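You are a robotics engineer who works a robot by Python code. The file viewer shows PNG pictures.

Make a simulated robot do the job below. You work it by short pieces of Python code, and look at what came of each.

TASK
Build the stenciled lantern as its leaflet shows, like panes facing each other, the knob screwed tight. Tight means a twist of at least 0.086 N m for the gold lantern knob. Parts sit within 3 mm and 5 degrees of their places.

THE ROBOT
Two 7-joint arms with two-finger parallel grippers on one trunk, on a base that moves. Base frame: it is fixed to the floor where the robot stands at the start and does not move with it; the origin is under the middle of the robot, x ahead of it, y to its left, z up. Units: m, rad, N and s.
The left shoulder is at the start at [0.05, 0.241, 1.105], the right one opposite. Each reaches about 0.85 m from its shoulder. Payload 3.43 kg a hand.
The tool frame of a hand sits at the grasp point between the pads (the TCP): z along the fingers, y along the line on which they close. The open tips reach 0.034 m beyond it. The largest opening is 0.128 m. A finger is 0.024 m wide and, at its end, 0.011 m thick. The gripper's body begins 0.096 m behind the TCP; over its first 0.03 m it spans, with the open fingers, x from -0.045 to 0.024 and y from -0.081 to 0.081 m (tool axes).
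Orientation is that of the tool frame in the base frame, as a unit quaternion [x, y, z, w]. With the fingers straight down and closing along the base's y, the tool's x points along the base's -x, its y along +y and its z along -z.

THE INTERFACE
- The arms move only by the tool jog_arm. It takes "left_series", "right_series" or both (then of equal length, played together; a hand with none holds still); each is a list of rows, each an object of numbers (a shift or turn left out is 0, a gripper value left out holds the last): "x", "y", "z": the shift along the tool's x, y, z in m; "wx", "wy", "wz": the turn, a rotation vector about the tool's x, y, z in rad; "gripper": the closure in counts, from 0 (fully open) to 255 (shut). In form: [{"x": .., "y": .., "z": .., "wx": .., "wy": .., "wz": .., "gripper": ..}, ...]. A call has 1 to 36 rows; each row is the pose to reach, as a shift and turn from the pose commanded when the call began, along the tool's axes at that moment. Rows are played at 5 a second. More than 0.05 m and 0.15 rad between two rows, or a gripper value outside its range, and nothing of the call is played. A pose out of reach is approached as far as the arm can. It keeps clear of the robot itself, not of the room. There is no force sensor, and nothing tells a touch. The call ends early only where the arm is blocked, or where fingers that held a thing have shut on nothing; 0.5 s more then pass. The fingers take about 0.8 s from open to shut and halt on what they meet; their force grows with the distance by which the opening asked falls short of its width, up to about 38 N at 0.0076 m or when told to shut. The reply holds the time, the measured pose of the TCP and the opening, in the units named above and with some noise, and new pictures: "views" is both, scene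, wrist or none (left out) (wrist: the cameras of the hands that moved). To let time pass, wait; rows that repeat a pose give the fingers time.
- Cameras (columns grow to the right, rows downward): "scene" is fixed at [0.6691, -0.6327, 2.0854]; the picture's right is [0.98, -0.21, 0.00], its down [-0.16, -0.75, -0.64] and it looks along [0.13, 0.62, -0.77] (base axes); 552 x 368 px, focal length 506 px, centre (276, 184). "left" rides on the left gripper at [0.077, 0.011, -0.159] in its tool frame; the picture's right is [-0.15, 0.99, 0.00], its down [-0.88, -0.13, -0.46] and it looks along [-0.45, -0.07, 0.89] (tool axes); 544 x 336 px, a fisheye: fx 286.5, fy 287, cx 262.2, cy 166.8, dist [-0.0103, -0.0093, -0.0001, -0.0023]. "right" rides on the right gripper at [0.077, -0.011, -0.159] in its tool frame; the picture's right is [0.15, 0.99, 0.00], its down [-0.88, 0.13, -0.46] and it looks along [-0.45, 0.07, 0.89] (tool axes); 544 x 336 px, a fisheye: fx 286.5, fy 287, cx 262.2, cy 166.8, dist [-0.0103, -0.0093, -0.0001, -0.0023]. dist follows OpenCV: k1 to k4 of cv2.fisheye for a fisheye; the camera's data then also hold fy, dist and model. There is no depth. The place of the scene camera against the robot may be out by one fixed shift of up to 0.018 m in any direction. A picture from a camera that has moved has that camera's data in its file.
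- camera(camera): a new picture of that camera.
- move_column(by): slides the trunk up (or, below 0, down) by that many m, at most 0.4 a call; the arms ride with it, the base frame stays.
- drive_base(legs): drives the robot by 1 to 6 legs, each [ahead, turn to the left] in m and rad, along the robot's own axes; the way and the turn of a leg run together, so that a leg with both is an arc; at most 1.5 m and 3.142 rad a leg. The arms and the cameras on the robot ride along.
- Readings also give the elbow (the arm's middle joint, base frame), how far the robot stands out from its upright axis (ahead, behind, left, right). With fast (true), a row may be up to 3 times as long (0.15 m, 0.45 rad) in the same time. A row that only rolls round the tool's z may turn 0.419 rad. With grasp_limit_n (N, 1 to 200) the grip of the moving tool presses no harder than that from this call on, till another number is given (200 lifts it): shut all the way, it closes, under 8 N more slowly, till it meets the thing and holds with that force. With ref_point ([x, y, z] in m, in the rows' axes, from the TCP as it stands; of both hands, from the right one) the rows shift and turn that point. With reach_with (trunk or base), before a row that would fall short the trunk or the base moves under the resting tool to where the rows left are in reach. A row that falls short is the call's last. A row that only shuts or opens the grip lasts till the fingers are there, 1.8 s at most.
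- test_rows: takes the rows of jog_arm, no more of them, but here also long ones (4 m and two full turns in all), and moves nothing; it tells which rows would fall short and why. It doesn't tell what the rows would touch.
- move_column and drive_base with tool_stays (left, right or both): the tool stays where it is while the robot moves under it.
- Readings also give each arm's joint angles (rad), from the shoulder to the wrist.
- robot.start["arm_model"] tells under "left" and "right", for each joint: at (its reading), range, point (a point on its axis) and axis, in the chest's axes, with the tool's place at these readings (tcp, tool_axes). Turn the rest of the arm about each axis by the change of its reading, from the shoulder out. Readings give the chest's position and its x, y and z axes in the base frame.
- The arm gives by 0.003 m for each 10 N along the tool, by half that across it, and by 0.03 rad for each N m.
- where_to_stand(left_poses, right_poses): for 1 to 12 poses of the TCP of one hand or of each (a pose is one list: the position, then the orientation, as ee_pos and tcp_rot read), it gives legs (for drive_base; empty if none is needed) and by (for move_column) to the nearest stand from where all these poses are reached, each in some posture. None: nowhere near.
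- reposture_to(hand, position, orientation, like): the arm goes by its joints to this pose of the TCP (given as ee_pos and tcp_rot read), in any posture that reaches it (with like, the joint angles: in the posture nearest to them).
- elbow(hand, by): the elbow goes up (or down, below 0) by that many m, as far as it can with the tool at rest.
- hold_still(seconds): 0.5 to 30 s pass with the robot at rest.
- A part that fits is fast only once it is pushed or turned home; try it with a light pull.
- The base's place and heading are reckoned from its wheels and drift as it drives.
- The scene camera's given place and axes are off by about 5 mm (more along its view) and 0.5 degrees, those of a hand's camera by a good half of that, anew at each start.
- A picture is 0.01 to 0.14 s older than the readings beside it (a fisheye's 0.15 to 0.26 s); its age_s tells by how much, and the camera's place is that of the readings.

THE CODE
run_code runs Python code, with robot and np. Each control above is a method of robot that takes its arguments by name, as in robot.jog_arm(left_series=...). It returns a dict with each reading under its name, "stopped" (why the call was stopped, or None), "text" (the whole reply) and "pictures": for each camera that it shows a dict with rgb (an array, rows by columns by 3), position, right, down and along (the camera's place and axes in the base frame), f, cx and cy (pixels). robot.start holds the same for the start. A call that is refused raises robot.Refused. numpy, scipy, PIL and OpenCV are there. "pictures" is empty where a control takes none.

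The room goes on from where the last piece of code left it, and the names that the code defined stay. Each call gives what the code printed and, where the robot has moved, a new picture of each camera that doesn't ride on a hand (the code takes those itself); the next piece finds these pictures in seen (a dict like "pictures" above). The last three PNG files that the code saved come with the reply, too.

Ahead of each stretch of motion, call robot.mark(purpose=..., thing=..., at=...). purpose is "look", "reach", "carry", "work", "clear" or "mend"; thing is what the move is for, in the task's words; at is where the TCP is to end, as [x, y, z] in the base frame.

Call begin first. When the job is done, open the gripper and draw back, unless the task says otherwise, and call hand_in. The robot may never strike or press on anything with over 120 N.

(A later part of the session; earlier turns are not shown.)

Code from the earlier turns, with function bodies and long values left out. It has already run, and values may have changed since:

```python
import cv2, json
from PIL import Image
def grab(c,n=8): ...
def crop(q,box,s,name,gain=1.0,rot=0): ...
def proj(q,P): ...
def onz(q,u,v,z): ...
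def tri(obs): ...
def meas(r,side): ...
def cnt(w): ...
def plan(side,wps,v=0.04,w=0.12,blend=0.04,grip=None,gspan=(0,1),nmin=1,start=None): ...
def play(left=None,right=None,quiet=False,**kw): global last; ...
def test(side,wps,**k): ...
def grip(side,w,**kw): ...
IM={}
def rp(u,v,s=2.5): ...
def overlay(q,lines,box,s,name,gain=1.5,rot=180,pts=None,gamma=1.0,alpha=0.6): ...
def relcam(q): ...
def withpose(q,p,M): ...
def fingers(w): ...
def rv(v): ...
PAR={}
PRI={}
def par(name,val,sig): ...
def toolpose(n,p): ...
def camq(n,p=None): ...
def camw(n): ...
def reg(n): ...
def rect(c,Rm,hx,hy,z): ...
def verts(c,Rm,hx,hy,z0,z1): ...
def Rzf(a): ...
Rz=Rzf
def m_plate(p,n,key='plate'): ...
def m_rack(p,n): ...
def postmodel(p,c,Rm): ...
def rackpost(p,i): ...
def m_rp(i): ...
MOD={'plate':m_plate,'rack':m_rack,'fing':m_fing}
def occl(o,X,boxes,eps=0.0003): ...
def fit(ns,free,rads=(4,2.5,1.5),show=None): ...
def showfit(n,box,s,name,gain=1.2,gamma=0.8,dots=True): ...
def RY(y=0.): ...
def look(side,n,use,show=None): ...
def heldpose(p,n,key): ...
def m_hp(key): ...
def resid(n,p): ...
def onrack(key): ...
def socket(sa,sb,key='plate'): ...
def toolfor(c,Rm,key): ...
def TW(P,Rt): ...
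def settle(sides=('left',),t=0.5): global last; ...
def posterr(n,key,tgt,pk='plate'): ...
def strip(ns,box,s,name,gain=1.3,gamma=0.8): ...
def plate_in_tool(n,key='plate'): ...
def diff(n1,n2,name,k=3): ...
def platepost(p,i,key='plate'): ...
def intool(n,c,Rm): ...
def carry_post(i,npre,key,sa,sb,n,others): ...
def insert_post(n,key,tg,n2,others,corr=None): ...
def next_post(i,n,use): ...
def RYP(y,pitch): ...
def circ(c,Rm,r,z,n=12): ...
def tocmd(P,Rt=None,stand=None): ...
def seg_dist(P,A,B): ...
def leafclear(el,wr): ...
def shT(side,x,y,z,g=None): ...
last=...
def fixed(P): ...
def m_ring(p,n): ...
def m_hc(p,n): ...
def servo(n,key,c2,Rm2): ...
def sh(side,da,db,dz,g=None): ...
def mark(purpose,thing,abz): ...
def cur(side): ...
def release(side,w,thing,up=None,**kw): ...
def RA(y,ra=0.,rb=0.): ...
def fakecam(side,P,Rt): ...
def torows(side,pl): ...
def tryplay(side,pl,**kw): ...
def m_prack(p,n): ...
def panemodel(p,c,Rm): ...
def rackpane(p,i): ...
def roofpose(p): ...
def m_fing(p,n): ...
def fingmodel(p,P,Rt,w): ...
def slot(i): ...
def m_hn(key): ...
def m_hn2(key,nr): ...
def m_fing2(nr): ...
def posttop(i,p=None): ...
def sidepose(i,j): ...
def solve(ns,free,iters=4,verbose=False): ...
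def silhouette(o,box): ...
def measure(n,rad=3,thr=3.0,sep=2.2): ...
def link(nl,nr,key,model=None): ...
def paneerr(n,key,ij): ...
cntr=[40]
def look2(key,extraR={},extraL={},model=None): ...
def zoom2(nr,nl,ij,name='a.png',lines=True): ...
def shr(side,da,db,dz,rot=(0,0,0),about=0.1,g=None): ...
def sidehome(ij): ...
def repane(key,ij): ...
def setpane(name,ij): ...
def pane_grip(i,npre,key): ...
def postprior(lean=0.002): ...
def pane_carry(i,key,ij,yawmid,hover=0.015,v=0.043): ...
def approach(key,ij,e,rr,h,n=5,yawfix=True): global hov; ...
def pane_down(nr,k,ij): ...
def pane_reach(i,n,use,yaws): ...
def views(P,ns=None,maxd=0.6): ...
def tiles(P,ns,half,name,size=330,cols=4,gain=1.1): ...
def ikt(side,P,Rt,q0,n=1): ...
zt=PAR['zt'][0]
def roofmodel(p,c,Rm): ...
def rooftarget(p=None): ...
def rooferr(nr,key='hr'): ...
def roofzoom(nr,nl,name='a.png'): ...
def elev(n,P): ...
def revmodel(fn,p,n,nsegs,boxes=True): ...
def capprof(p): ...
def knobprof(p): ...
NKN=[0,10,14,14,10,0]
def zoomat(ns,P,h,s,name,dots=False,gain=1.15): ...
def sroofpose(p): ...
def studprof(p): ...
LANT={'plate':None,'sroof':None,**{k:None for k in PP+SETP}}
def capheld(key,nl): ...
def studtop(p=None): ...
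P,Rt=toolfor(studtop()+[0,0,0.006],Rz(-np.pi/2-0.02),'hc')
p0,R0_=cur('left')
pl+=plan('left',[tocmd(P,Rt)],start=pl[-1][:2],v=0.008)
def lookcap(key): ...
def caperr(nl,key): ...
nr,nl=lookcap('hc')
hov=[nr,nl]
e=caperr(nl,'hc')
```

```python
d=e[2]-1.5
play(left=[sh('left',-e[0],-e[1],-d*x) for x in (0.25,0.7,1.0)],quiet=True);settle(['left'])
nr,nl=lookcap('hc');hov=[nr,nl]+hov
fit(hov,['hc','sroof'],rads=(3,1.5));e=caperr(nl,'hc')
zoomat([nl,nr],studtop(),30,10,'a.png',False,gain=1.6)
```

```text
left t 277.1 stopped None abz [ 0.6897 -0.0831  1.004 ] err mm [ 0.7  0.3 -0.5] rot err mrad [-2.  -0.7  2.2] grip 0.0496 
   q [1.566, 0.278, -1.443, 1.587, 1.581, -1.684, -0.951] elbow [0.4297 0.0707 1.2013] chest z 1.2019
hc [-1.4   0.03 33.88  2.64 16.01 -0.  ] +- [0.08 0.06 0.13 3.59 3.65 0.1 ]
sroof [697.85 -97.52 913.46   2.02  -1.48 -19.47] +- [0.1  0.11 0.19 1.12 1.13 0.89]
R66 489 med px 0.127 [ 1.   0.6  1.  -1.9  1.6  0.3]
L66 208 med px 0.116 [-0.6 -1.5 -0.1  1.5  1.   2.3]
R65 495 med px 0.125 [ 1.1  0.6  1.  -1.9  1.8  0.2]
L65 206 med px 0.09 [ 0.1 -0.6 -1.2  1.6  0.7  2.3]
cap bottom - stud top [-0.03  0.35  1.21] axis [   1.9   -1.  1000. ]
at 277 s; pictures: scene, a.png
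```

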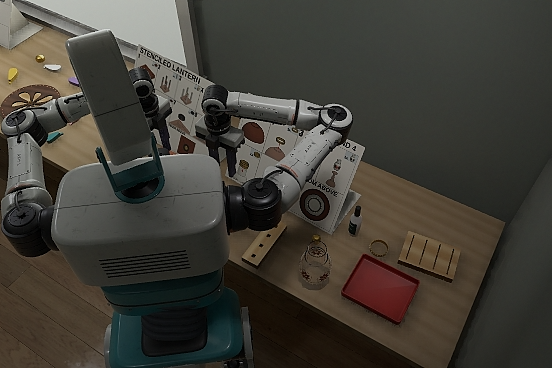

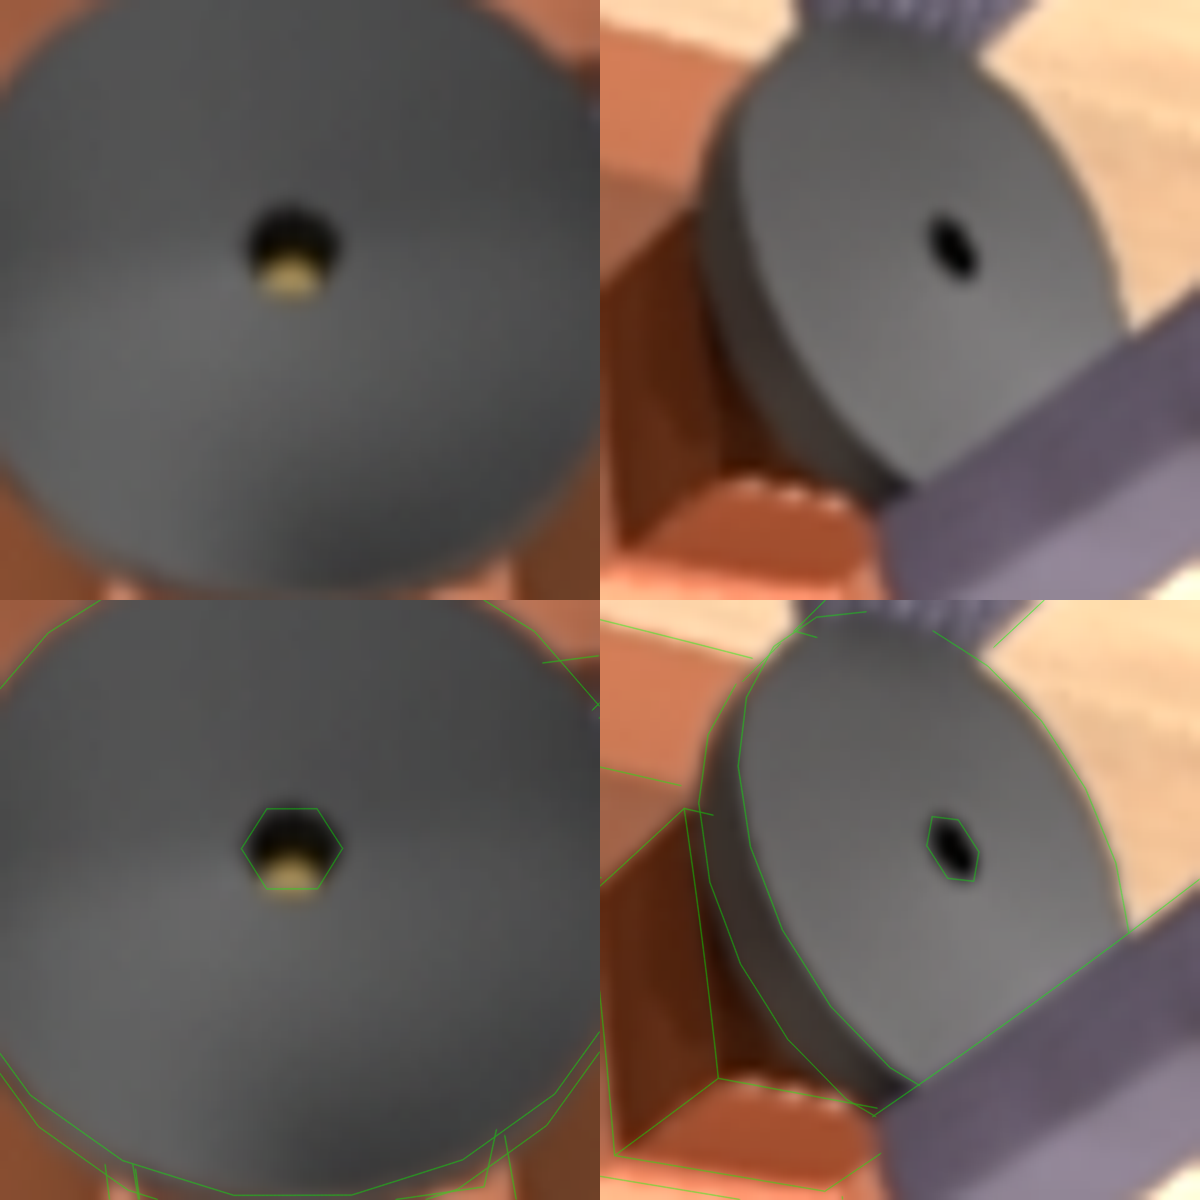

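```python
mark('work','cap',cur('left')[0]-np.array([0,0,0.017]))
play(left=[sh('left',0,-0.25,-z) for z in (0.6,1.6,2.8,4,5)],quiet=True);settle(['left'])
par('hc2',PAR['hc'].copy(),np.array([.001,.0004,.002,.02,.05,.0001]));MOD['hc2']=capheld('hc2',None)
nr,nl=lookcap('hc2')
fit([nr,nl],['hc2','sroof'],rads=(3,1.5));e=caperr(nl,'hc2')
zoomat([nl,nr],studtop(),30,10,'a.png',False,gain=1.6)
```

```text
left t 278.8 stopped None abz [ 0.6889 -0.0825  1.0004] err mm [-0.1  1.2  0.9] rot err mrad [-2.  -0.7  2.2] grip 0.0496 
   q [1.557, 0.278, -1.449, 1.588, 1.573, -1.677, -0.951] elbow [0.4314 0.0702 1.2002] chest z 1.2019
hc2 [-1.5   0.07 33.91  5.67 16.81 -0.  ] +- [0.11 0.1  0.19 6.43 5.44 0.1 ]
sroof [697.83 -97.42 913.38   2.66  -1.15 -19.86] +- [0.13 0.14 0.22 1.36 1.38 1.2 ]
R67 484 med px 0.131 [ 1.   0.6  1.1 -2.   1.9  0.2]
L67 207 med px 0.129 [ 0.1 -1.6 -1.2  1.2  0.4  2.3]
cap bottom - stud top [ 0.19  0.4  -3.5 ] axis [   3.9   -1.6 1000. ]
at 279 s; pictures: scene, a.png
```

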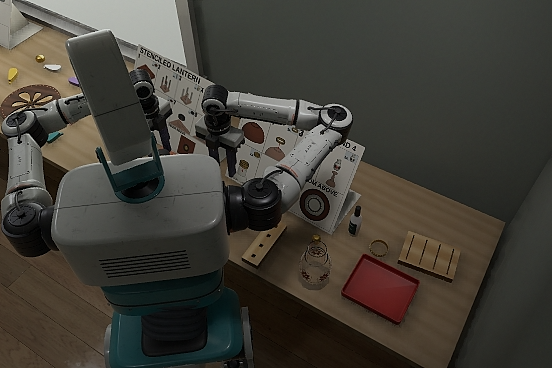

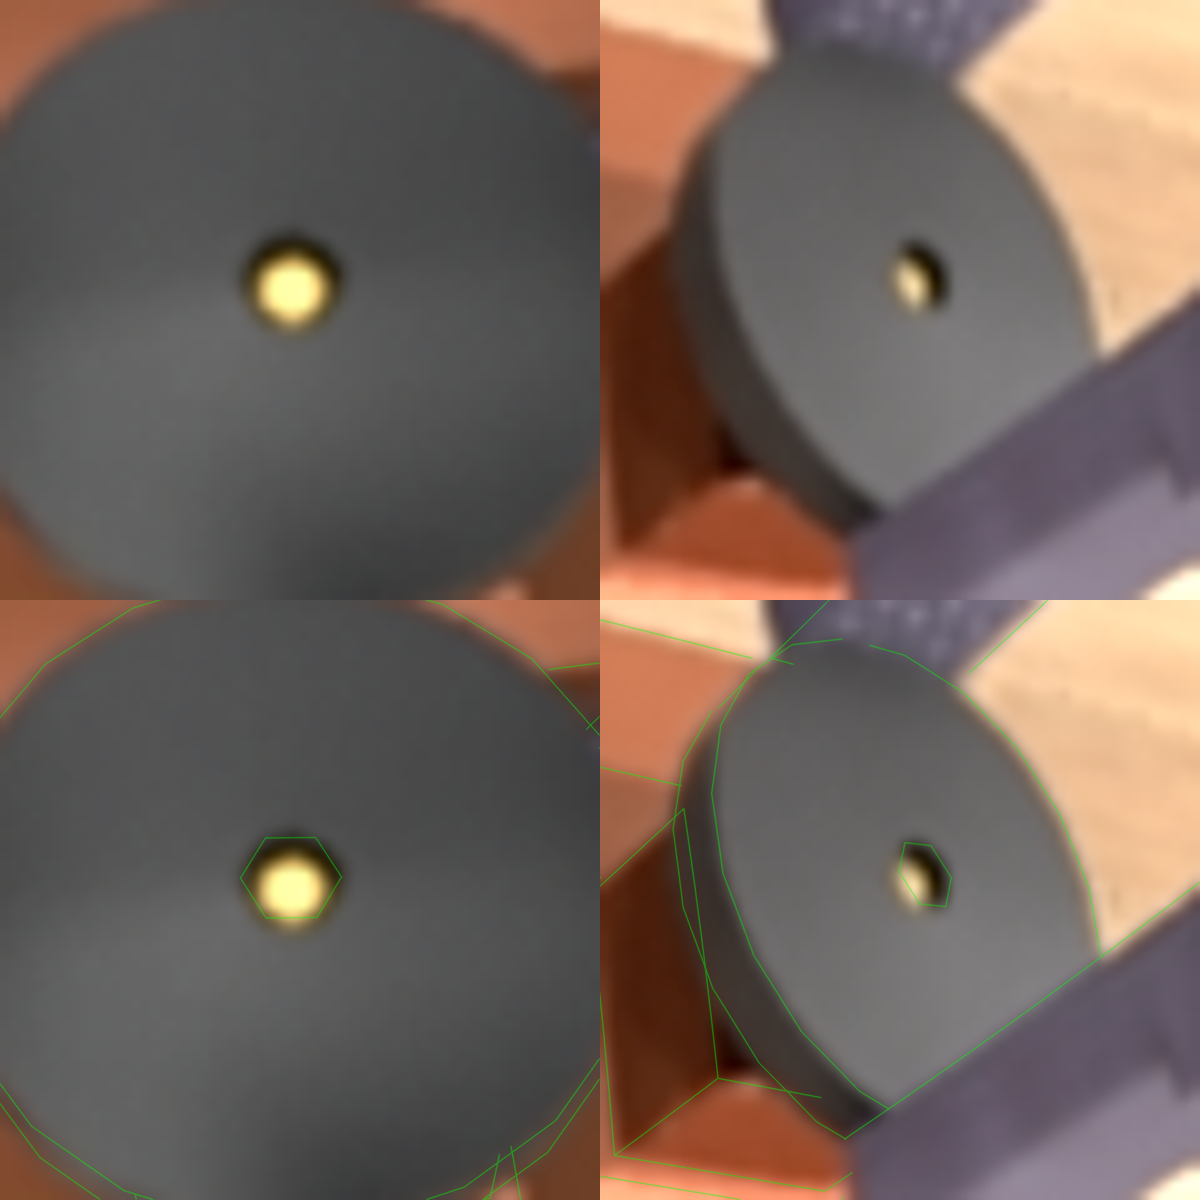

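```python
play(left=[sh('left',-0.1,-0.3,-z) for z in (1,3.5,6,8.5,10.5,12,13)],quiet=True);settle(['left'])
par('hc3',PAR['hc'].copy(),np.array([.001,.0004,.002,.02,.05,.0001]));MOD['hc3']=capheld('hc3',None)
nr,nl=lookcap('hc3')
fit([nr,nl],['hc3','sroof'],rads=(3,1.5));e=caperr(nl,'hc3')
zoomat([nl,nr],studtop()-[0,0,0.008],30,10,'a.png',False,gain=1.5)
```

```text
left t 280.9 stopped None abz [ 0.688  -0.0831  0.9896] err mm [-1.   0.9  3.1] rot err mrad [-2.  -0.7  2.2] grip 0.0496 
   q [1.539, 0.279, -1.459, 1.592, 1.555, -1.663, -0.951] elbow [0.4313 0.07   1.1954] chest z 1.2023
hc3 [-1.48 -0.04 34.03  8.32 16.55 -0.  ] +- [0.1  0.11 0.19 6.83 5.7  0.1 ]
sroof [698.26 -97.39 913.24   2.36  -1.2  -19.76] +- [0.13 0.14 0.22 1.3  1.39 1.17]
R68 474 med px 0.115 [ 1.   0.5  0.8 -1.8  0.6 -0.7]
L68 210 med px 0.1 [ 0.3 -1.4 -0.6  1.8 -0.7  2.2]
cap bottom - stud top [ -0.77   0.05 -13.45] axis [   5.6   -2.1 1000. ]
at 281 s; pictures: scene, a.png
```

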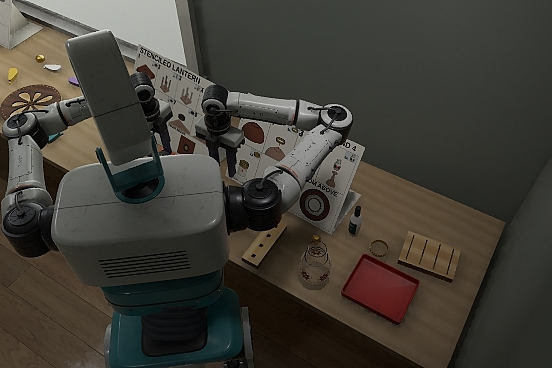

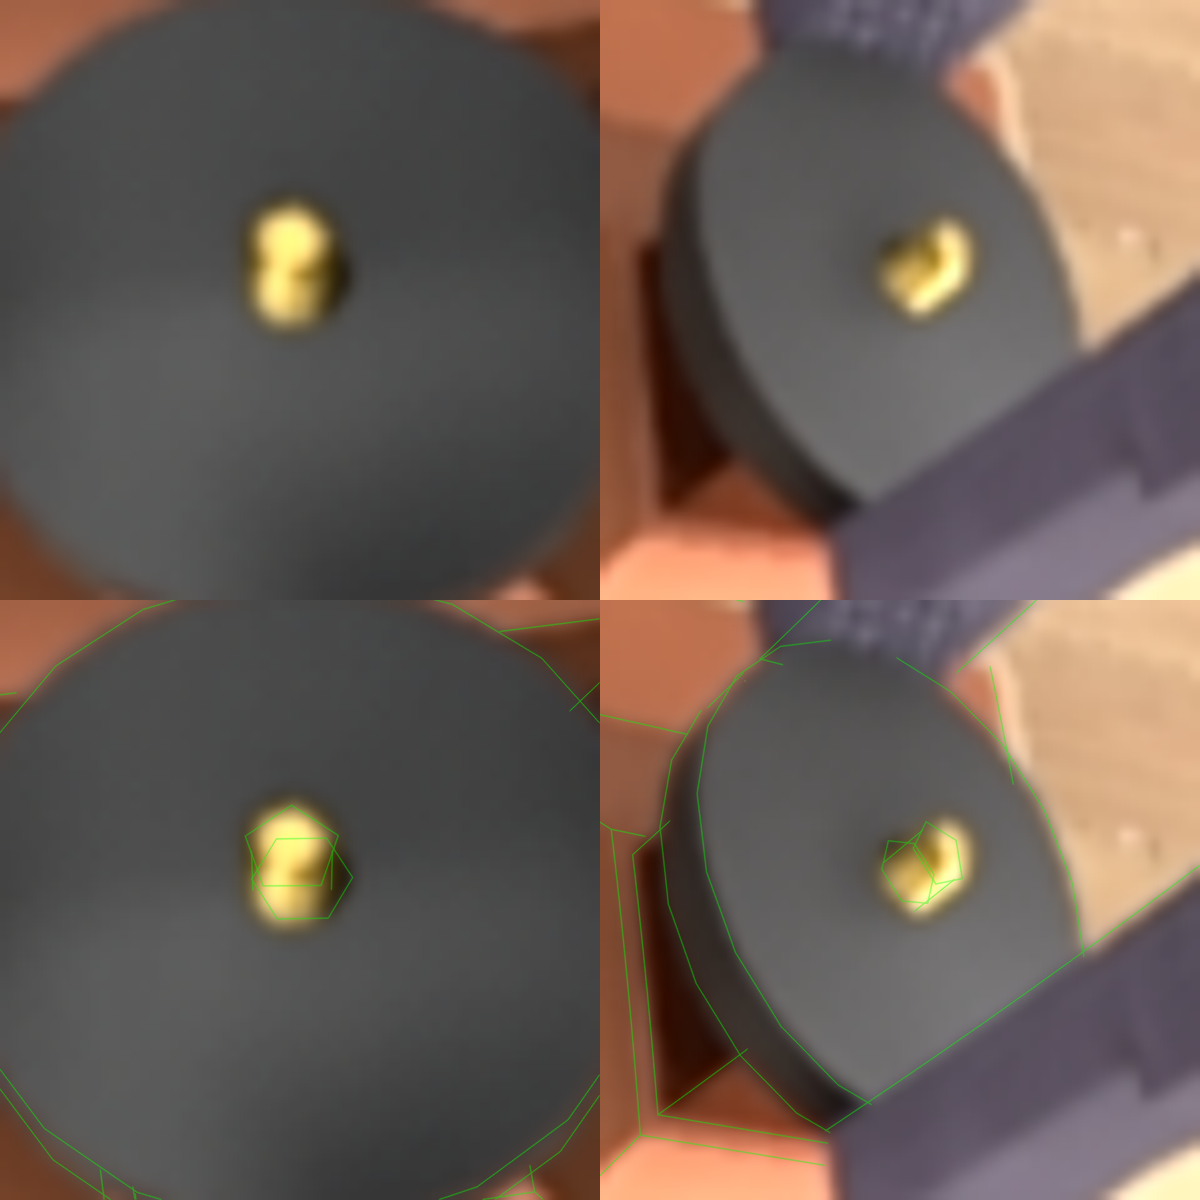

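```python
Pl_=[0.69,0.02,0.985];Rl2=RA(-np.pi/2-0.02,-0.75)
p0,R0_=cur('left')
wl=[tocmd([p0[0],p0[1]+0.03,1.005],RA(-np.pi/2-0.02,-0.15)),tocmd(Pl_,Rl2)]
test('left',wl,v=0.025,w=0.11,blend=0.02);print(ikt('left',Pl_,Rl2,last['left_joint angles']))
release('left',0.068,'cap');mark('clear','cap',Pl_)
tryplay('left',plan('left',wl,v=0.025,w=0.11,blend=0.02),quiet=True);settle(['left'])
par('scap',[-0.0005,0,0],np.array([.0007,.0007,.0002]))
def scappose(p):
    c,Rm=sroofpose(p);return c+Rm@(p['scap']+[0,0,p['roof_d'][5]]),Rm
MOD['scap']=lambda p,n: revmodel(lambda p:(capprof(p),*scappose(p)),p,n,[0,20,20,0])
def studprof2(p):
    r,h=p['stud_d'];z=p['roof_d'][5];return [(r,z+p['cap_d'][3]),(r,z+h),(0,z+h)]
MOD['stud']=lambda p,n: revmodel(lambda p:(studprof2(p),*sroofpose(p)),p,n,[0,4,0],boxes=False)
LANT['scap']=None
look('left','Ls0',{'fing':[],'stud':None,**LANT},'a.png');look('right','Rs0',{'fing':[],'stud':None,'knob':None,**LANT})
PRI['cap_d']=(np.array([0.0258,0.008,0.0034,0.0095]),np.array([.0004,.001,.0003,.0015]));PAR['cap_d'][:]=PRI['cap_d'][0]
fit(['Ls0','Rs0'],['sroof','scap','cap_d','stud_d','knob'],rads=(4,2.5,1.5))
zoomat(['Ls0','Rs0'],studtop()-[0,0,0.008],34,10,'b.png',True,gain=1.3)
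```

```text
every row is in reach
(array([ 1.5286,  0.4528, -1.6457,  0.9223,  2.33  , -1.6367, -1.8062]), np.float64(4.202127199327333e-06), np.float64(0.37042230071659366))
left t 284.3 stopped None abz [0.6734 0.0298 0.9848] err mm [-2.7 -0.8 -0.2] rot err mrad [ 1.4 -2.2 -1. ] grip 0.068 
   q [1.337, 0.438, -1.216, 0.942, 1.995, -1.772, -1.702] elbow [0.3822 0.0927 1.1396] chest z 1.2012
sroof [697.37 -97.22 913.03  -0.66  -0.84 -22.47] +- [0.08 0.12 0.12 1.17 1.13 1.17]
scap [-0.62 -0.28  0.51] +- [0.13 0.13 0.12]
cap_d [25.78  8.2   3.4   9.5 ] +- [0.08 0.14 0.3  1.5 ]
stud_d [ 3.16 15.48] +- [0.31 0.42]
knob [ 790.03 -580.65] +- [0.52 0.53]
Ls0 360 med px 0.12 [ 0.1 -1.8 -0.3  0.7  0.3  0.6]
Rs0 437 med px 0.12 [ 0.8  0.3  0.7 -1.1 -0.   0.3]
at 284 s; pictures: scene, a.png, b.png
```

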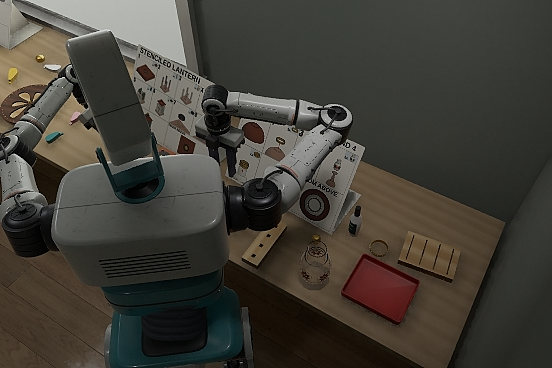

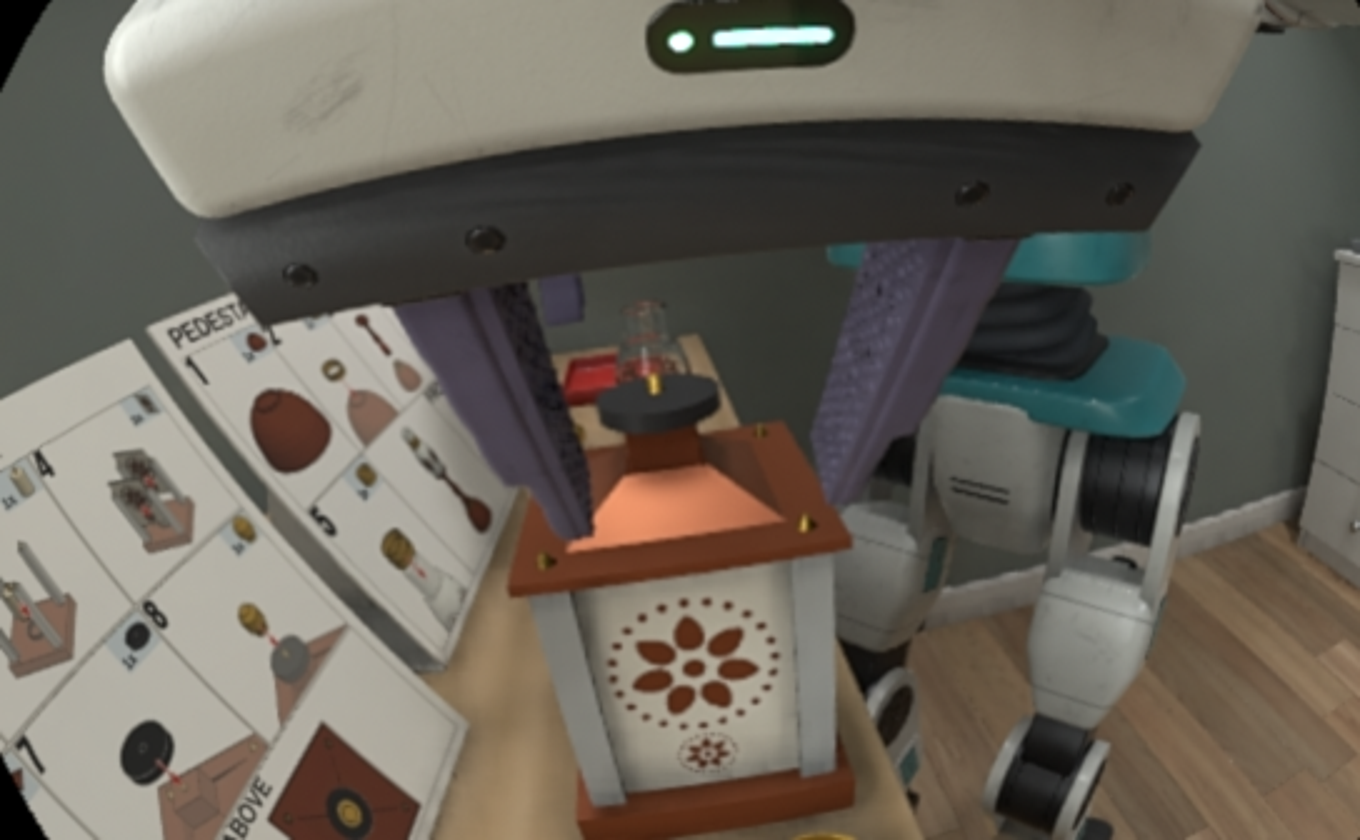

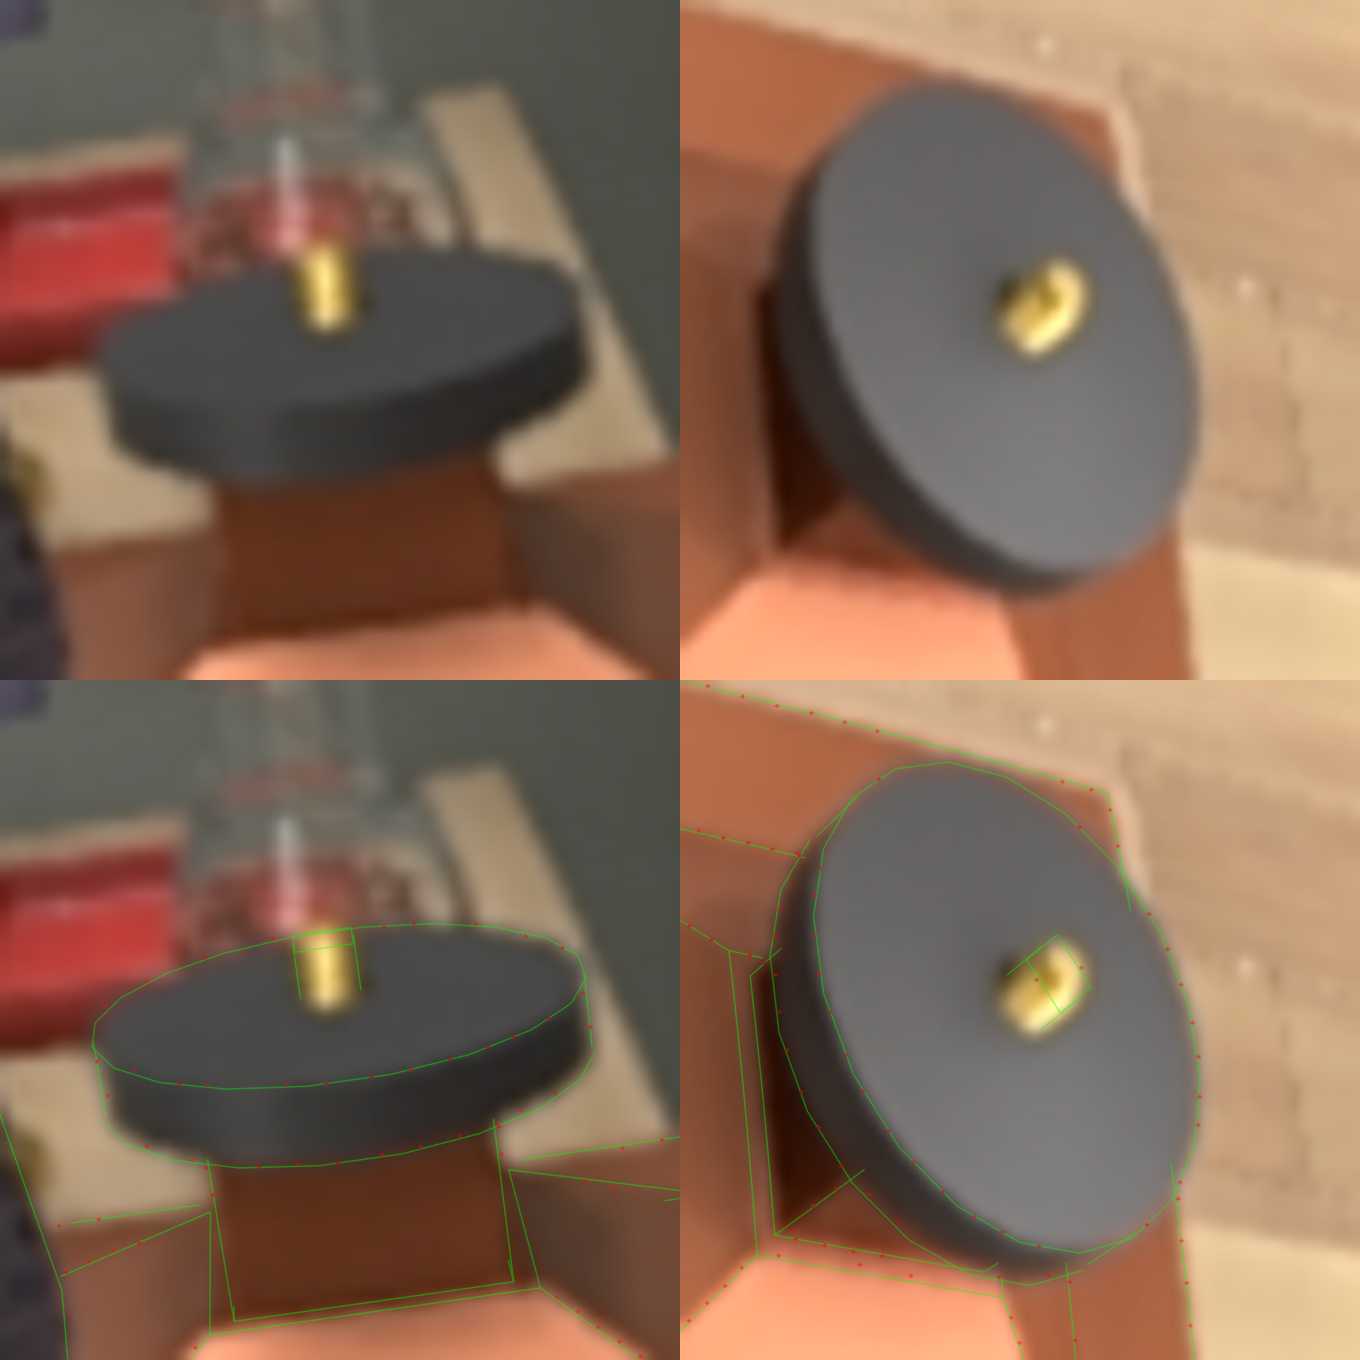

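```python
print('bottle top',tri([(camq('Rc0'),*rp(17,628)),(camq('Rg0'),*rp(1303,472))]))
Pv,ev=tri([(camq('Rc0'),*rp(147,334)),(camq('Ls0'),*rp(643,305))]);print('vase mouth',Pv,ev)
print('mouth r',[np.linalg.norm(onz(camq('Rc0'),*rp(*uv),Pv[2])-Pv) for uv in [(163,295),(125,372),(115,340),(180,320)]])
for y in (-2.8,-2.65,-2.53,-2.4):
    x=RA(y).T@(Pv-np.r_[PAR['knob'],0.8]);print(y,x)
print(ikt('right',np.r_[PAR['knob'],0.8],RA(-2.6),last['right_joint angles']))
for y in (1.9,1.7,-4.0): print(y,ikt('right',[0.698,-0.097,1.0],RA(y),[1.534,0.155,-1.466,1.491,-1.609,1.663,2.03-(y+3.16)]))
ck=np.r_[PAR['knob'],0.803];Rk=RA(-2.6)
test('right',[tocmd([ck[0],ck[1]+0.01,0.97],Rk),tocmd([ck[0],ck[1],0.86],Rk),tocmd(ck,Rk)],v=0.035,blend=0.04)
```

```text
bottle top (array([ 0.8793, -0.6649,  0.8864]), [0.0010140619004721017, 0.0010140619004720094])
vase mouth [ 0.6895 -0.6239  0.9019] [0.0012925066558755046, 0.0012925066558752143]
mouth r [np.float64(0.025775190306299708), np.float64(0.027186448945895808), np.float64(0.029219089418491342), np.float64(0.02658130560011135)]
-2.8 [-0.1092  0.007  -0.1019]
-2.65 [-0.109  -0.0094 -0.1019]
-2.53 [-0.1071 -0.0224 -0.1019]
-2.4 [-0.1033 -0.0361 -0.1019]
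(array([ 0.9777,  1.7544, -1.7366,  2.2773, -2.0339,  0.949 ,  0.7961]), np.float64(5.621515417362453e-06), np.float64(0.23592003002854778))
1.9 (array([ 1.5839,  0.151 , -1.4737,  1.5091, -1.5697,  1.6697, -3.002 ]), np.float64(0.0038583315652029894), np.float64(6.328271240363392e-13))
1.7 (array([ 1.7043,  0.151 , -1.6241,  1.4936, -1.4367,  1.5482, -2.8309]), np.float64(1.3531880624665804e-05), np.float64(0.17102773190896325))
-4.0 (array([ 1.8033,  0.1398, -1.7483,  1.4935, -1.3283,  1.4483,  2.8498]), np.float64(7.407122702588075e-05), np.float64(0.15215056456222742))
every row is in reach
at 284 s; pictures: scene
```

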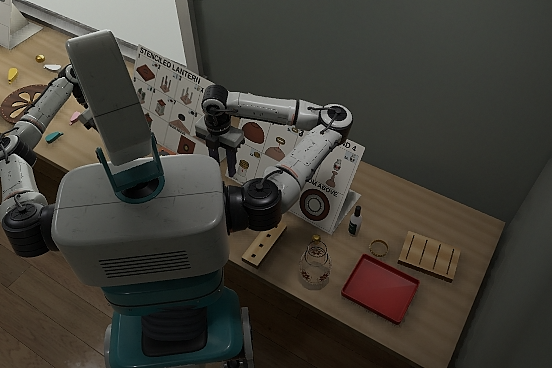

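```python
mark('reach','gold lantern knob',ck-[0,0,0.003])
pl=plan('right',[tocmd([ck[0],ck[1]+0.006,0.975],Rk),tocmd([ck[0],ck[1],0.85],Rk)],v=0.033,blend=0.04,grip=0.04)
pl+=plan('right',[tocmd(ck,Rk)],start=pl[-1][:2],v=0.013);print(len(pl))
tryplay('right',pl,quiet=True);settle(['right'])
look('right','Rk0',{'fing':None,'knob':None},'a.png')
fit(['Rk0'],['knob'],rads=(4,2.5,1.5));intool('Rk0',np.r_[PAR['knob'],zt],Rz(-2.6))
zoomat(['Rk0'],np.r_[PAR['knob'],zt+0.012],36,9,'b.png',True,gain=1.3)
```

```text
19
right t 289.0 stopped None abz [ 0.8019 -0.5647  0.8029] err mm [-0.7  0.4 -0.1] rot err mrad [-0.2 -2.  -3.3] grip 0.0406 
   q [1.164, 1.765, -1.901, 2.278, -2.04, 0.983, 0.778] elbow [ 0.7313 -0.8006  1.2135] chest z 1.2014
knob [ 788.87 -579.77] +- [0.42 0.41]
Rk0 143 med px 0.195 [-0.   0.  -0.3  0.1 -0.2  0. ]
bottom in tool [-0.03 -0.78 39.77] rot [ 1.5 -2.2 -3.2]
at 289 s; pictures: scene, a.png, b.png
```

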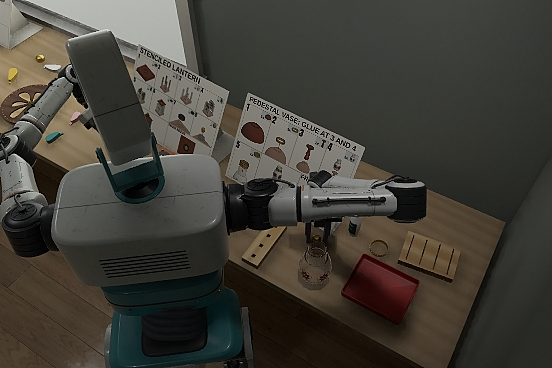

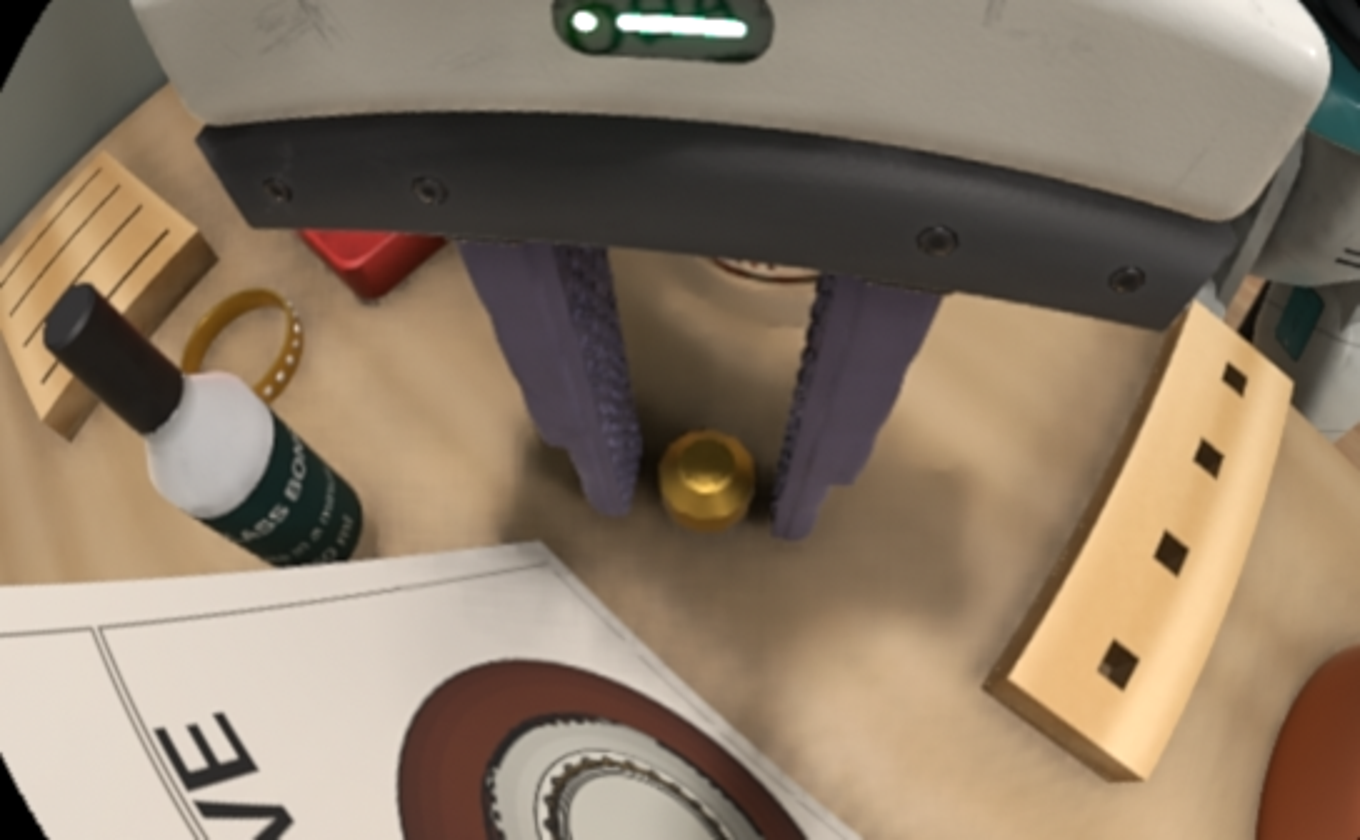

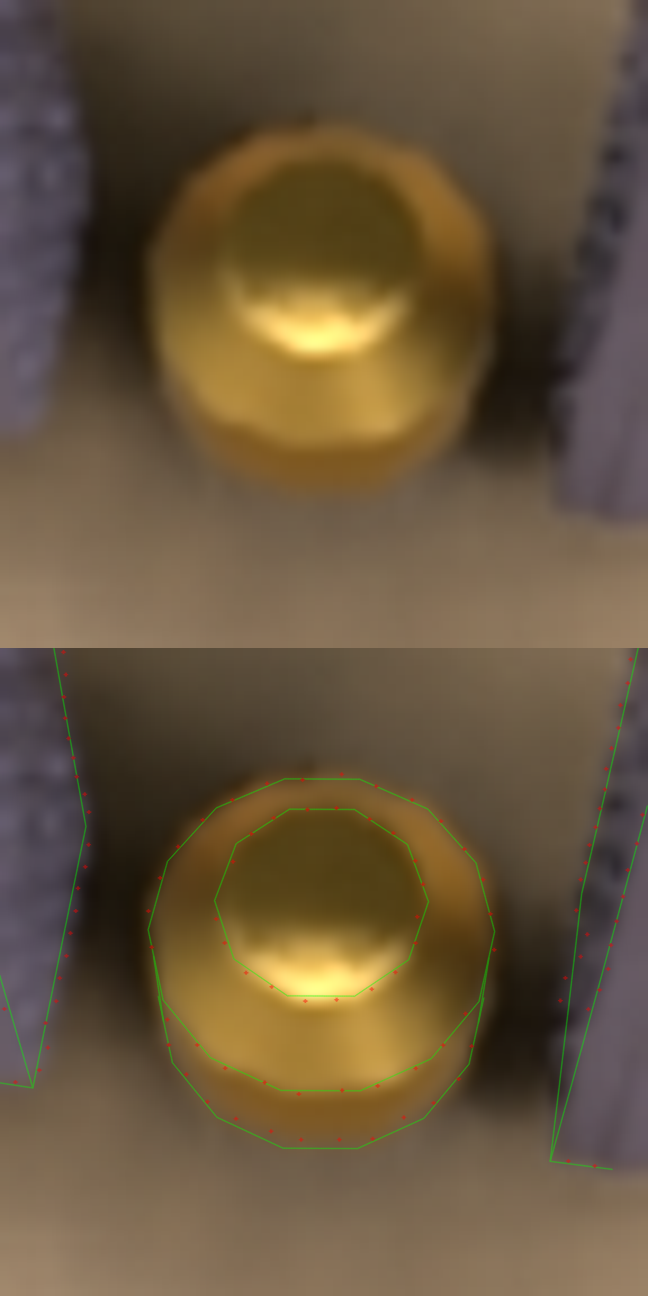

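```python
def polar(n,c,Rm,z,r0=0.010,r1=0.0155):
    q=camq(n);th=np.radians(np.arange(0,360,1.5));rr_=np.arange(r0,r1,0.00005)
    X=np.stack([rr_[:,None]*np.cos(th),rr_[:,None]*np.sin(th),z+0*rr_[:,None]*th],-1).reshape(-1,3)@Rm.T+c
    uv=proj(q,X).reshape(len(rr_),len(th),2).astype(np.float32)
    return cv2.remap(q['rgb'].astype(np.float32),uv[...,0],uv[...,1],cv2.INTER_CUBIC),rr_,th
def facets(n,c,Rm,name=None):
    im,rr_,th=polar(n,c,Rm,PAR['knob_d'][3])
    g=np.linalg.norm(im[12:]-im[:-12],axis=2);r2=rr_[6:-6];g=g*np.exp(-0.5*((r2-0.013)/0.0012)**2)[:,None]
    w=np.maximum(g-0.75*g.max(0),0);re=(w*r2[:,None]).sum(0)/w.sum(0)
    from scipy.ndimage import gaussian_filter1d
    d=np.clip(re-gaussian_filter1d(re,12,mode='wrap'),-4e-4,4e-4)
    F={k:(d*np.exp(1j*k*th)).mean()*2 for k in range(8,19)}
    print(n,'r',round(re.mean()*1e3,2),{k:(round(abs(v)*1e3,2),round(np.degrees(np.angle(v))/k,1)) for k,v in F.items()})
    if name: Image.fromarray(np.clip(im*1.4,0,255).astype(np.uint8)).resize((1440,330),Image.BICUBIC).save(name)
facets('Rk0',np.r_[PAR['knob'],zt],Rz(-2.6),'a.png')
```

```text
Rk0 r 13.24 {8: (np.float64(0.01), np.float64(-15.0)), 9: (np.float64(0.08), np.float64(7.6)), 10: (np.float64(0.03), np.float64(-0.3)), 11: (np.float64(0.04), np.float64(-8.4)), 12: (np.float64(0.13), np.float64(1.5)), 13: (np.float64(0.02), np.float64(-10.7)), 14: (np.float64(0.04), np.float64(1.5)), 15: (np.float64(0.01), np.float64(5.4)), 16: (np.float64(0.04), np.float64(-8.7)), 17: (np.float64(0.04), np.float64(4.2)), 18: (np.float64(0.02), np.float64(-7.2))}
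at 289 s; pictures: a.png
```

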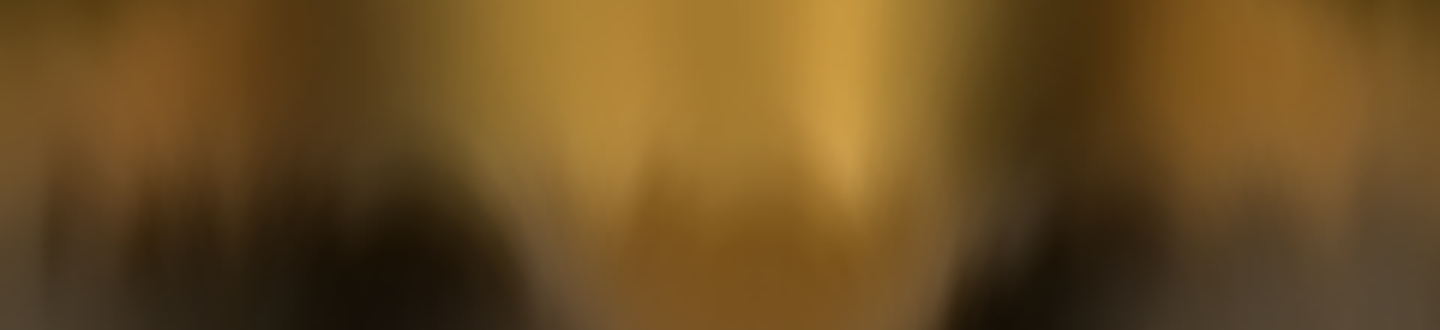

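```python
r=play(right=[shT('right',0,-0.3,0.8,cnt(0.036)),shT('right',0,-0.5,1.6,cnt(0.031)),shT('right',0,-0.5,1.6,255)],grasp_limit_n=25,quiet=True);settle(['right'])
assert 0.022<last['right_grip_width']<0.029
par('hk',[0,-0.0003,0.038,0.002,-0.002,0.0],np.array([.001,.0004,.001,.004,.006,.0001]))
def knobheld(key,nr): return lambda p,n: revmodel(lambda p:(knobprof(p),*heldpose(p,nr or n,key)),p,n,NKN)
MOD['hk']=knobheld('hk',None)
look('right','Rk1',{'fing':[],'hk':None});PRI['hk'][0][2]=toolpose('Rk1',PAR)[0][2]-zt;PRI['hk'][1][2]=0.0006
fit(['Rk1'],['hk'],rads=(3,1.5));facets('Rk1',*heldpose(PAR,'Rk1','hk'))
YK=1.65
P,Rt=toolfor(studtop()+[0,0,0.006],Rz(YK),'hk');p0,R0_=cur('right');print(P)
Rt=RA(YK)
pl=plan('right',[tocmd([p0[0],p0[1],0.87],R0_)],v=0.022)
pts=plan('right',[tocmd([p0[0],p0[1]+0.01,0.99],R0_),tocmd([0.775,-0.38,1.03],R0_),tocmd(np.r_[P[:2],1.04],R0_)],start=pl[-1][:2],v=0.0245,blend=0.04)
pts+=plan('right',[tocmd(P,R0_)],start=pts[-1][:2],v=0.0095)
wt=np.ones(len(pts));wt[0]=0.6;wt[-1]=0.4;wt[-2]=0.8;ys=-2.6+np.cumsum(wt)/wt.sum()*(YK+2.6);print(len(pl),len(pts),np.diff(ys).max())
pl+=[(p[0],tocmd(P,RA(y))[1],None) for p,y in zip(pts,ys)]
print(robot.test_rows(right_series=torows('right',pl[:36]))['text'])
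```

```text
right t 291.0 stopped None abz [ 0.8009 -0.5642  0.8008] err mm [-1.4  0.5 -0.6] rot err mrad [ 1.5 -4.2 -3.3] grip 0.0259 
   q [1.161, 1.759, -1.902, 2.278, -2.047, 0.979, 0.787] elbow [ 0.7335 -0.7991  1.2117] chest z 1.2014
hk [ 0.19 -0.12 37.84  2.36 -6.71 -0.  ] +- [0.24 0.12 0.48 3.68 5.33 0.1 ]
Rk1 50 med px 0.215 [-0.  0.  0.  0. -0.  0.]
Rk1 r 13.13 {8: (np.float64(0.1), np.float64(-20.1)), 9: (np.float64(0.09), np.float64(12.4)), 10: (np.float64(0.09), np.float64(-2.0)), 11: (np.float64(0.04), np.float64(-7.9)), 12: (np.float64(0.04), np.float64(-4.6)), 13: (np.float64(0.03), np.float64(-9.3)), 14: (np.float64(0.04), np.float64(-0.8)), 15: (np.float64(0.05), np.float64(7.2)), 16: (np.float64(0.02), np.float64(-7.3)), 17: (np.float64(0.03), np.float64(-4.5)), 18: (np.float64(0.07), np.float64(8.3))}
[ 0.6973 -0.0967  1.0128]
5 30 0.14756944444444509
every row is in reach
at 291 s; pictures: scene
```

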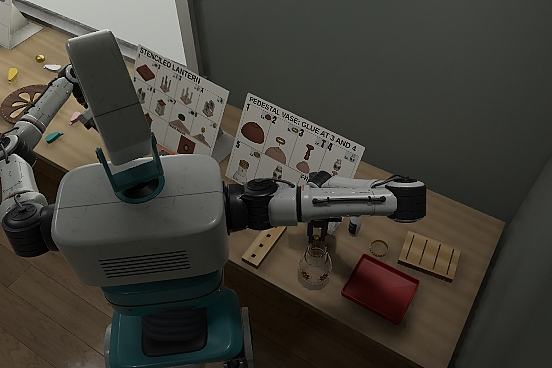

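```python
mark('carry','gold lantern knob',P-[0,0,0.007])
tryplay('right',pl,quiet=True);settle(['right'])
def lookknob(key,fingers=True):
    cntr[0]+=1;nr,nl='R%d'%cntr[0],'L%d'%cntr[0]
    look('right',nr,{'fing':[],key:None,'stud':[],**LANT})
    MOD[key+'@'+nr]=knobheld(key,nr);MOD['fing@'+nr]=m_fing2(nr)
    look('left',nl,{'fing':[],key+'@'+nr:None,'fing@'+nr:[],'stud':None,**LANT})
    for n in (nl,nr): PRI['d_'+n]=(np.zeros(6),np.r_[[0.0008]*3,[0.0015]*3])
    return nr,nl
def knoberr(nr,key):
    c,Rm=heldpose(PAR,nr,key);e=(c-studtop())*1e3;print('knob bottom - stud top',np.round(e,2),'axis',np.round(Rm[:,2]*1e3,1));return e
PRI['hk']=(PAR['hk'].copy(),np.array([.0005,.0003,.0005,.004,.01,.0001]));PRI['sroof']=(PAR['sroof'].copy(),np.array([.0005,.0005,.0002,.002,.002,.003]))
nr,nl=lookknob('hk');hov=[nr,nl]
fit(hov,['hk','sroof','knob_d'],rads=(4,2.5,1.5));e=knoberr(nr,'hk')
zoomat([nl,nr],studtop()+[0,0,0.005],42,8,'a.png',True,gain=1.3)
```

```text
right t 299.0 stopped None abz [ 0.6888 -0.0848  1.0106] err mm [ 0.3  0.9 -2.2] rot err mrad [-4.5  0.1 -9.7] grip 0.0259 
   q [1.569, 0.14, -1.429, 1.482, -1.585, 1.714, -2.772] elbow [ 0.8101 -0.357   1.2044] chest z 1.2036
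hk [-0.38 -0.1  38.01  2.97 -4.3   0.  ] +- [0.19 0.1  0.38 3.59 7.51 0.1 ]
sroof [697.24 -96.31 913.2   -2.33  -2.   -23.93] +- [0.1  0.25 0.15 1.29 1.2  1.28]
knob_d [ 5.85  6.64 13.07 18.64  7.9  24.65] +- [0.62 0.43 0.09 0.42 0.06 0.41]
R69 224 med px 0.102 [ 0.1 -0.9 -0.1  0.2  0.3  0.4]
L69 358 med px 0.102 [-0.  -1.7 -0.6  0.2  0.1  0.5]
knob bottom - stud top [ 0.38 -0.23  3.29] axis [  -2.4   -0.5 1000. ]
at 299 s; pictures: scene, a.png
```

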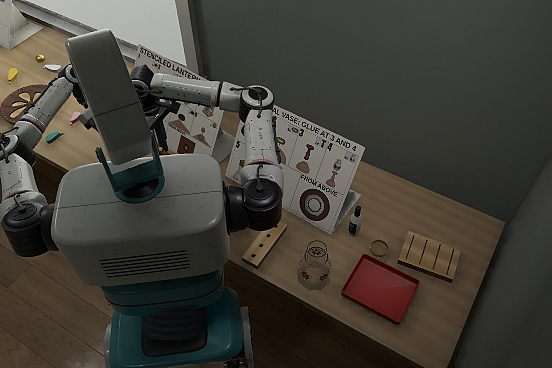

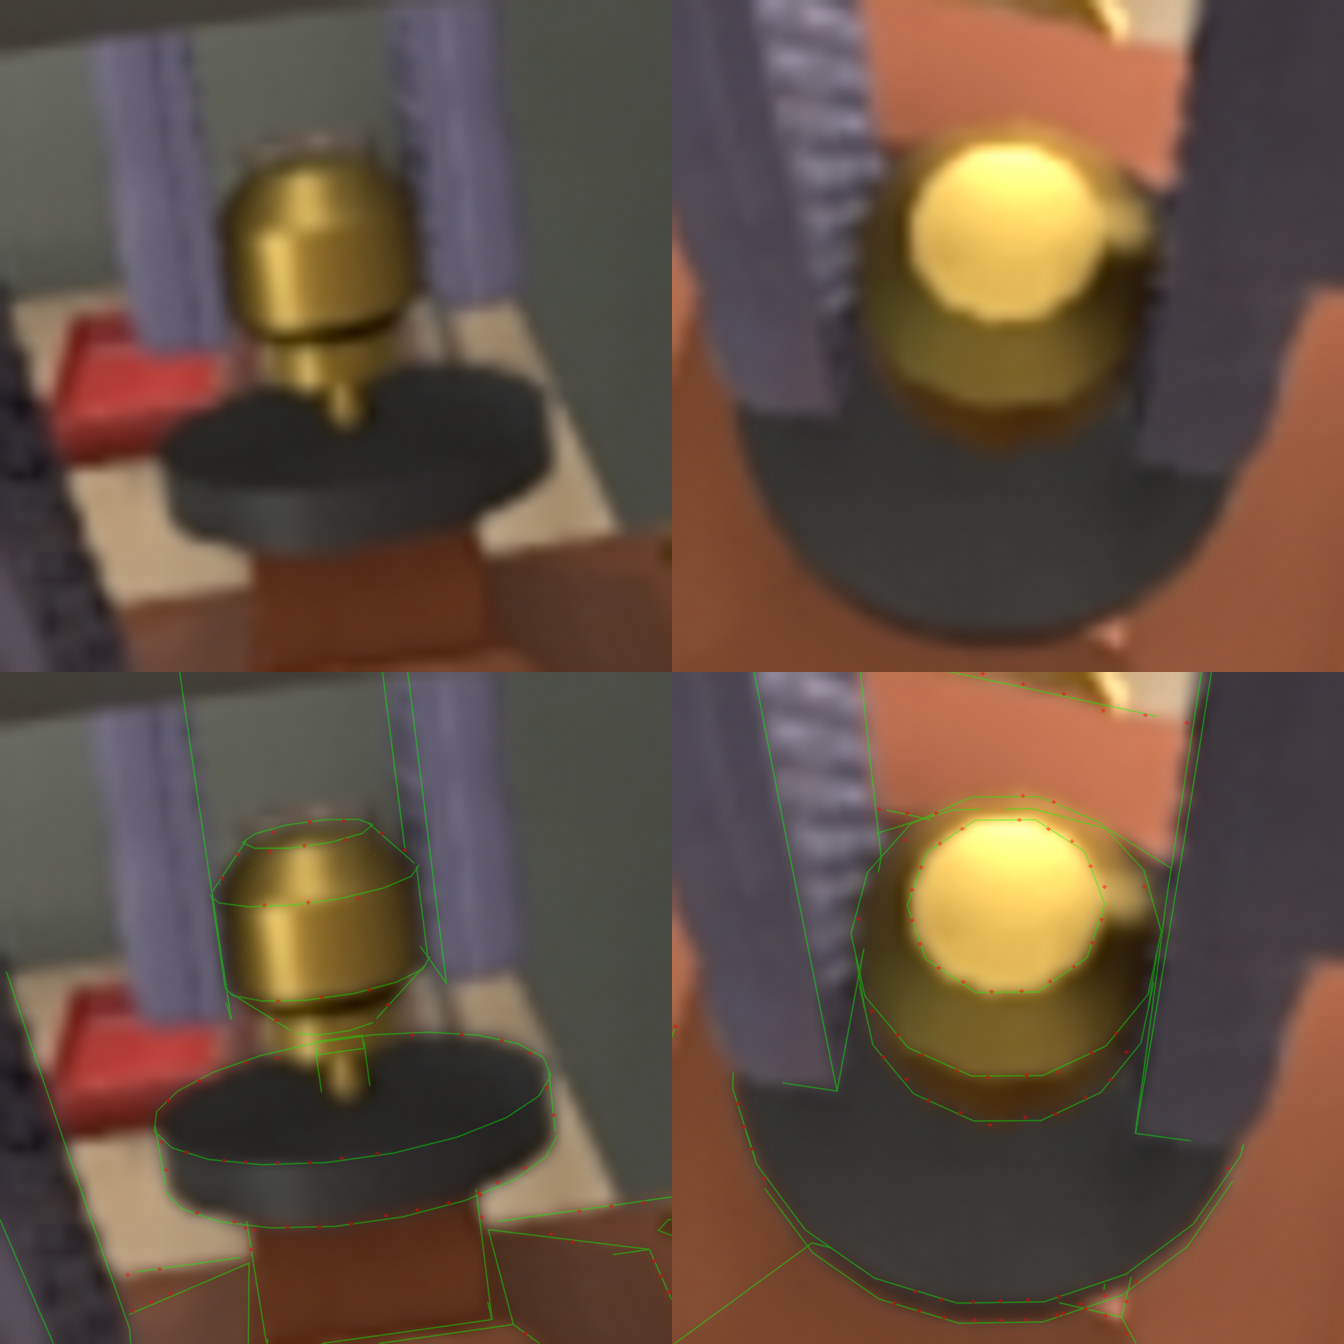

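```python
look('left','Lk',{'fing':[]});IM['Lk']['rgb']=(grab('left',30)['rgb']+IM[nl]['rgb']/3)/(4/3)
u,v=np.round(proj(camq(nl),studtop()+[0,0,0.004])[0]).astype(int);box=(u-20,v-20,u+20,v+20)
q=camq(nl);q=dict(q);q['rgb']=IM['Lk']['rgb']
c,Rm=heldpose(PAR,nr,'hk');t=np.linspace(0,2*np.pi,60)
ls=[c+np.c_[r*np.cos(t),r*np.sin(t),z+0*t] for r,z in [(0.0085,0),(0.013,0.0066)]]+[studtop()+np.c_[0.003*np.cos(t),0.003*np.sin(t),0*t]]
Image.fromarray(np.concatenate([overlay(IM['Ls0'],[],box,12,None,gain=1.4,gamma=0.9),overlay(IM['Lk'],[],box,12,None,gain=1.4,gamma=0.9),overlay(q,ls,box,12,None,gain=1.4,gamma=0.9)],1)).save('a.png')
crop(IM['Ls0'],(425,75,460,135),16,'b.png',1.3,rot=180)
```

```text
at 299 s; pictures: a.png, b.png
```

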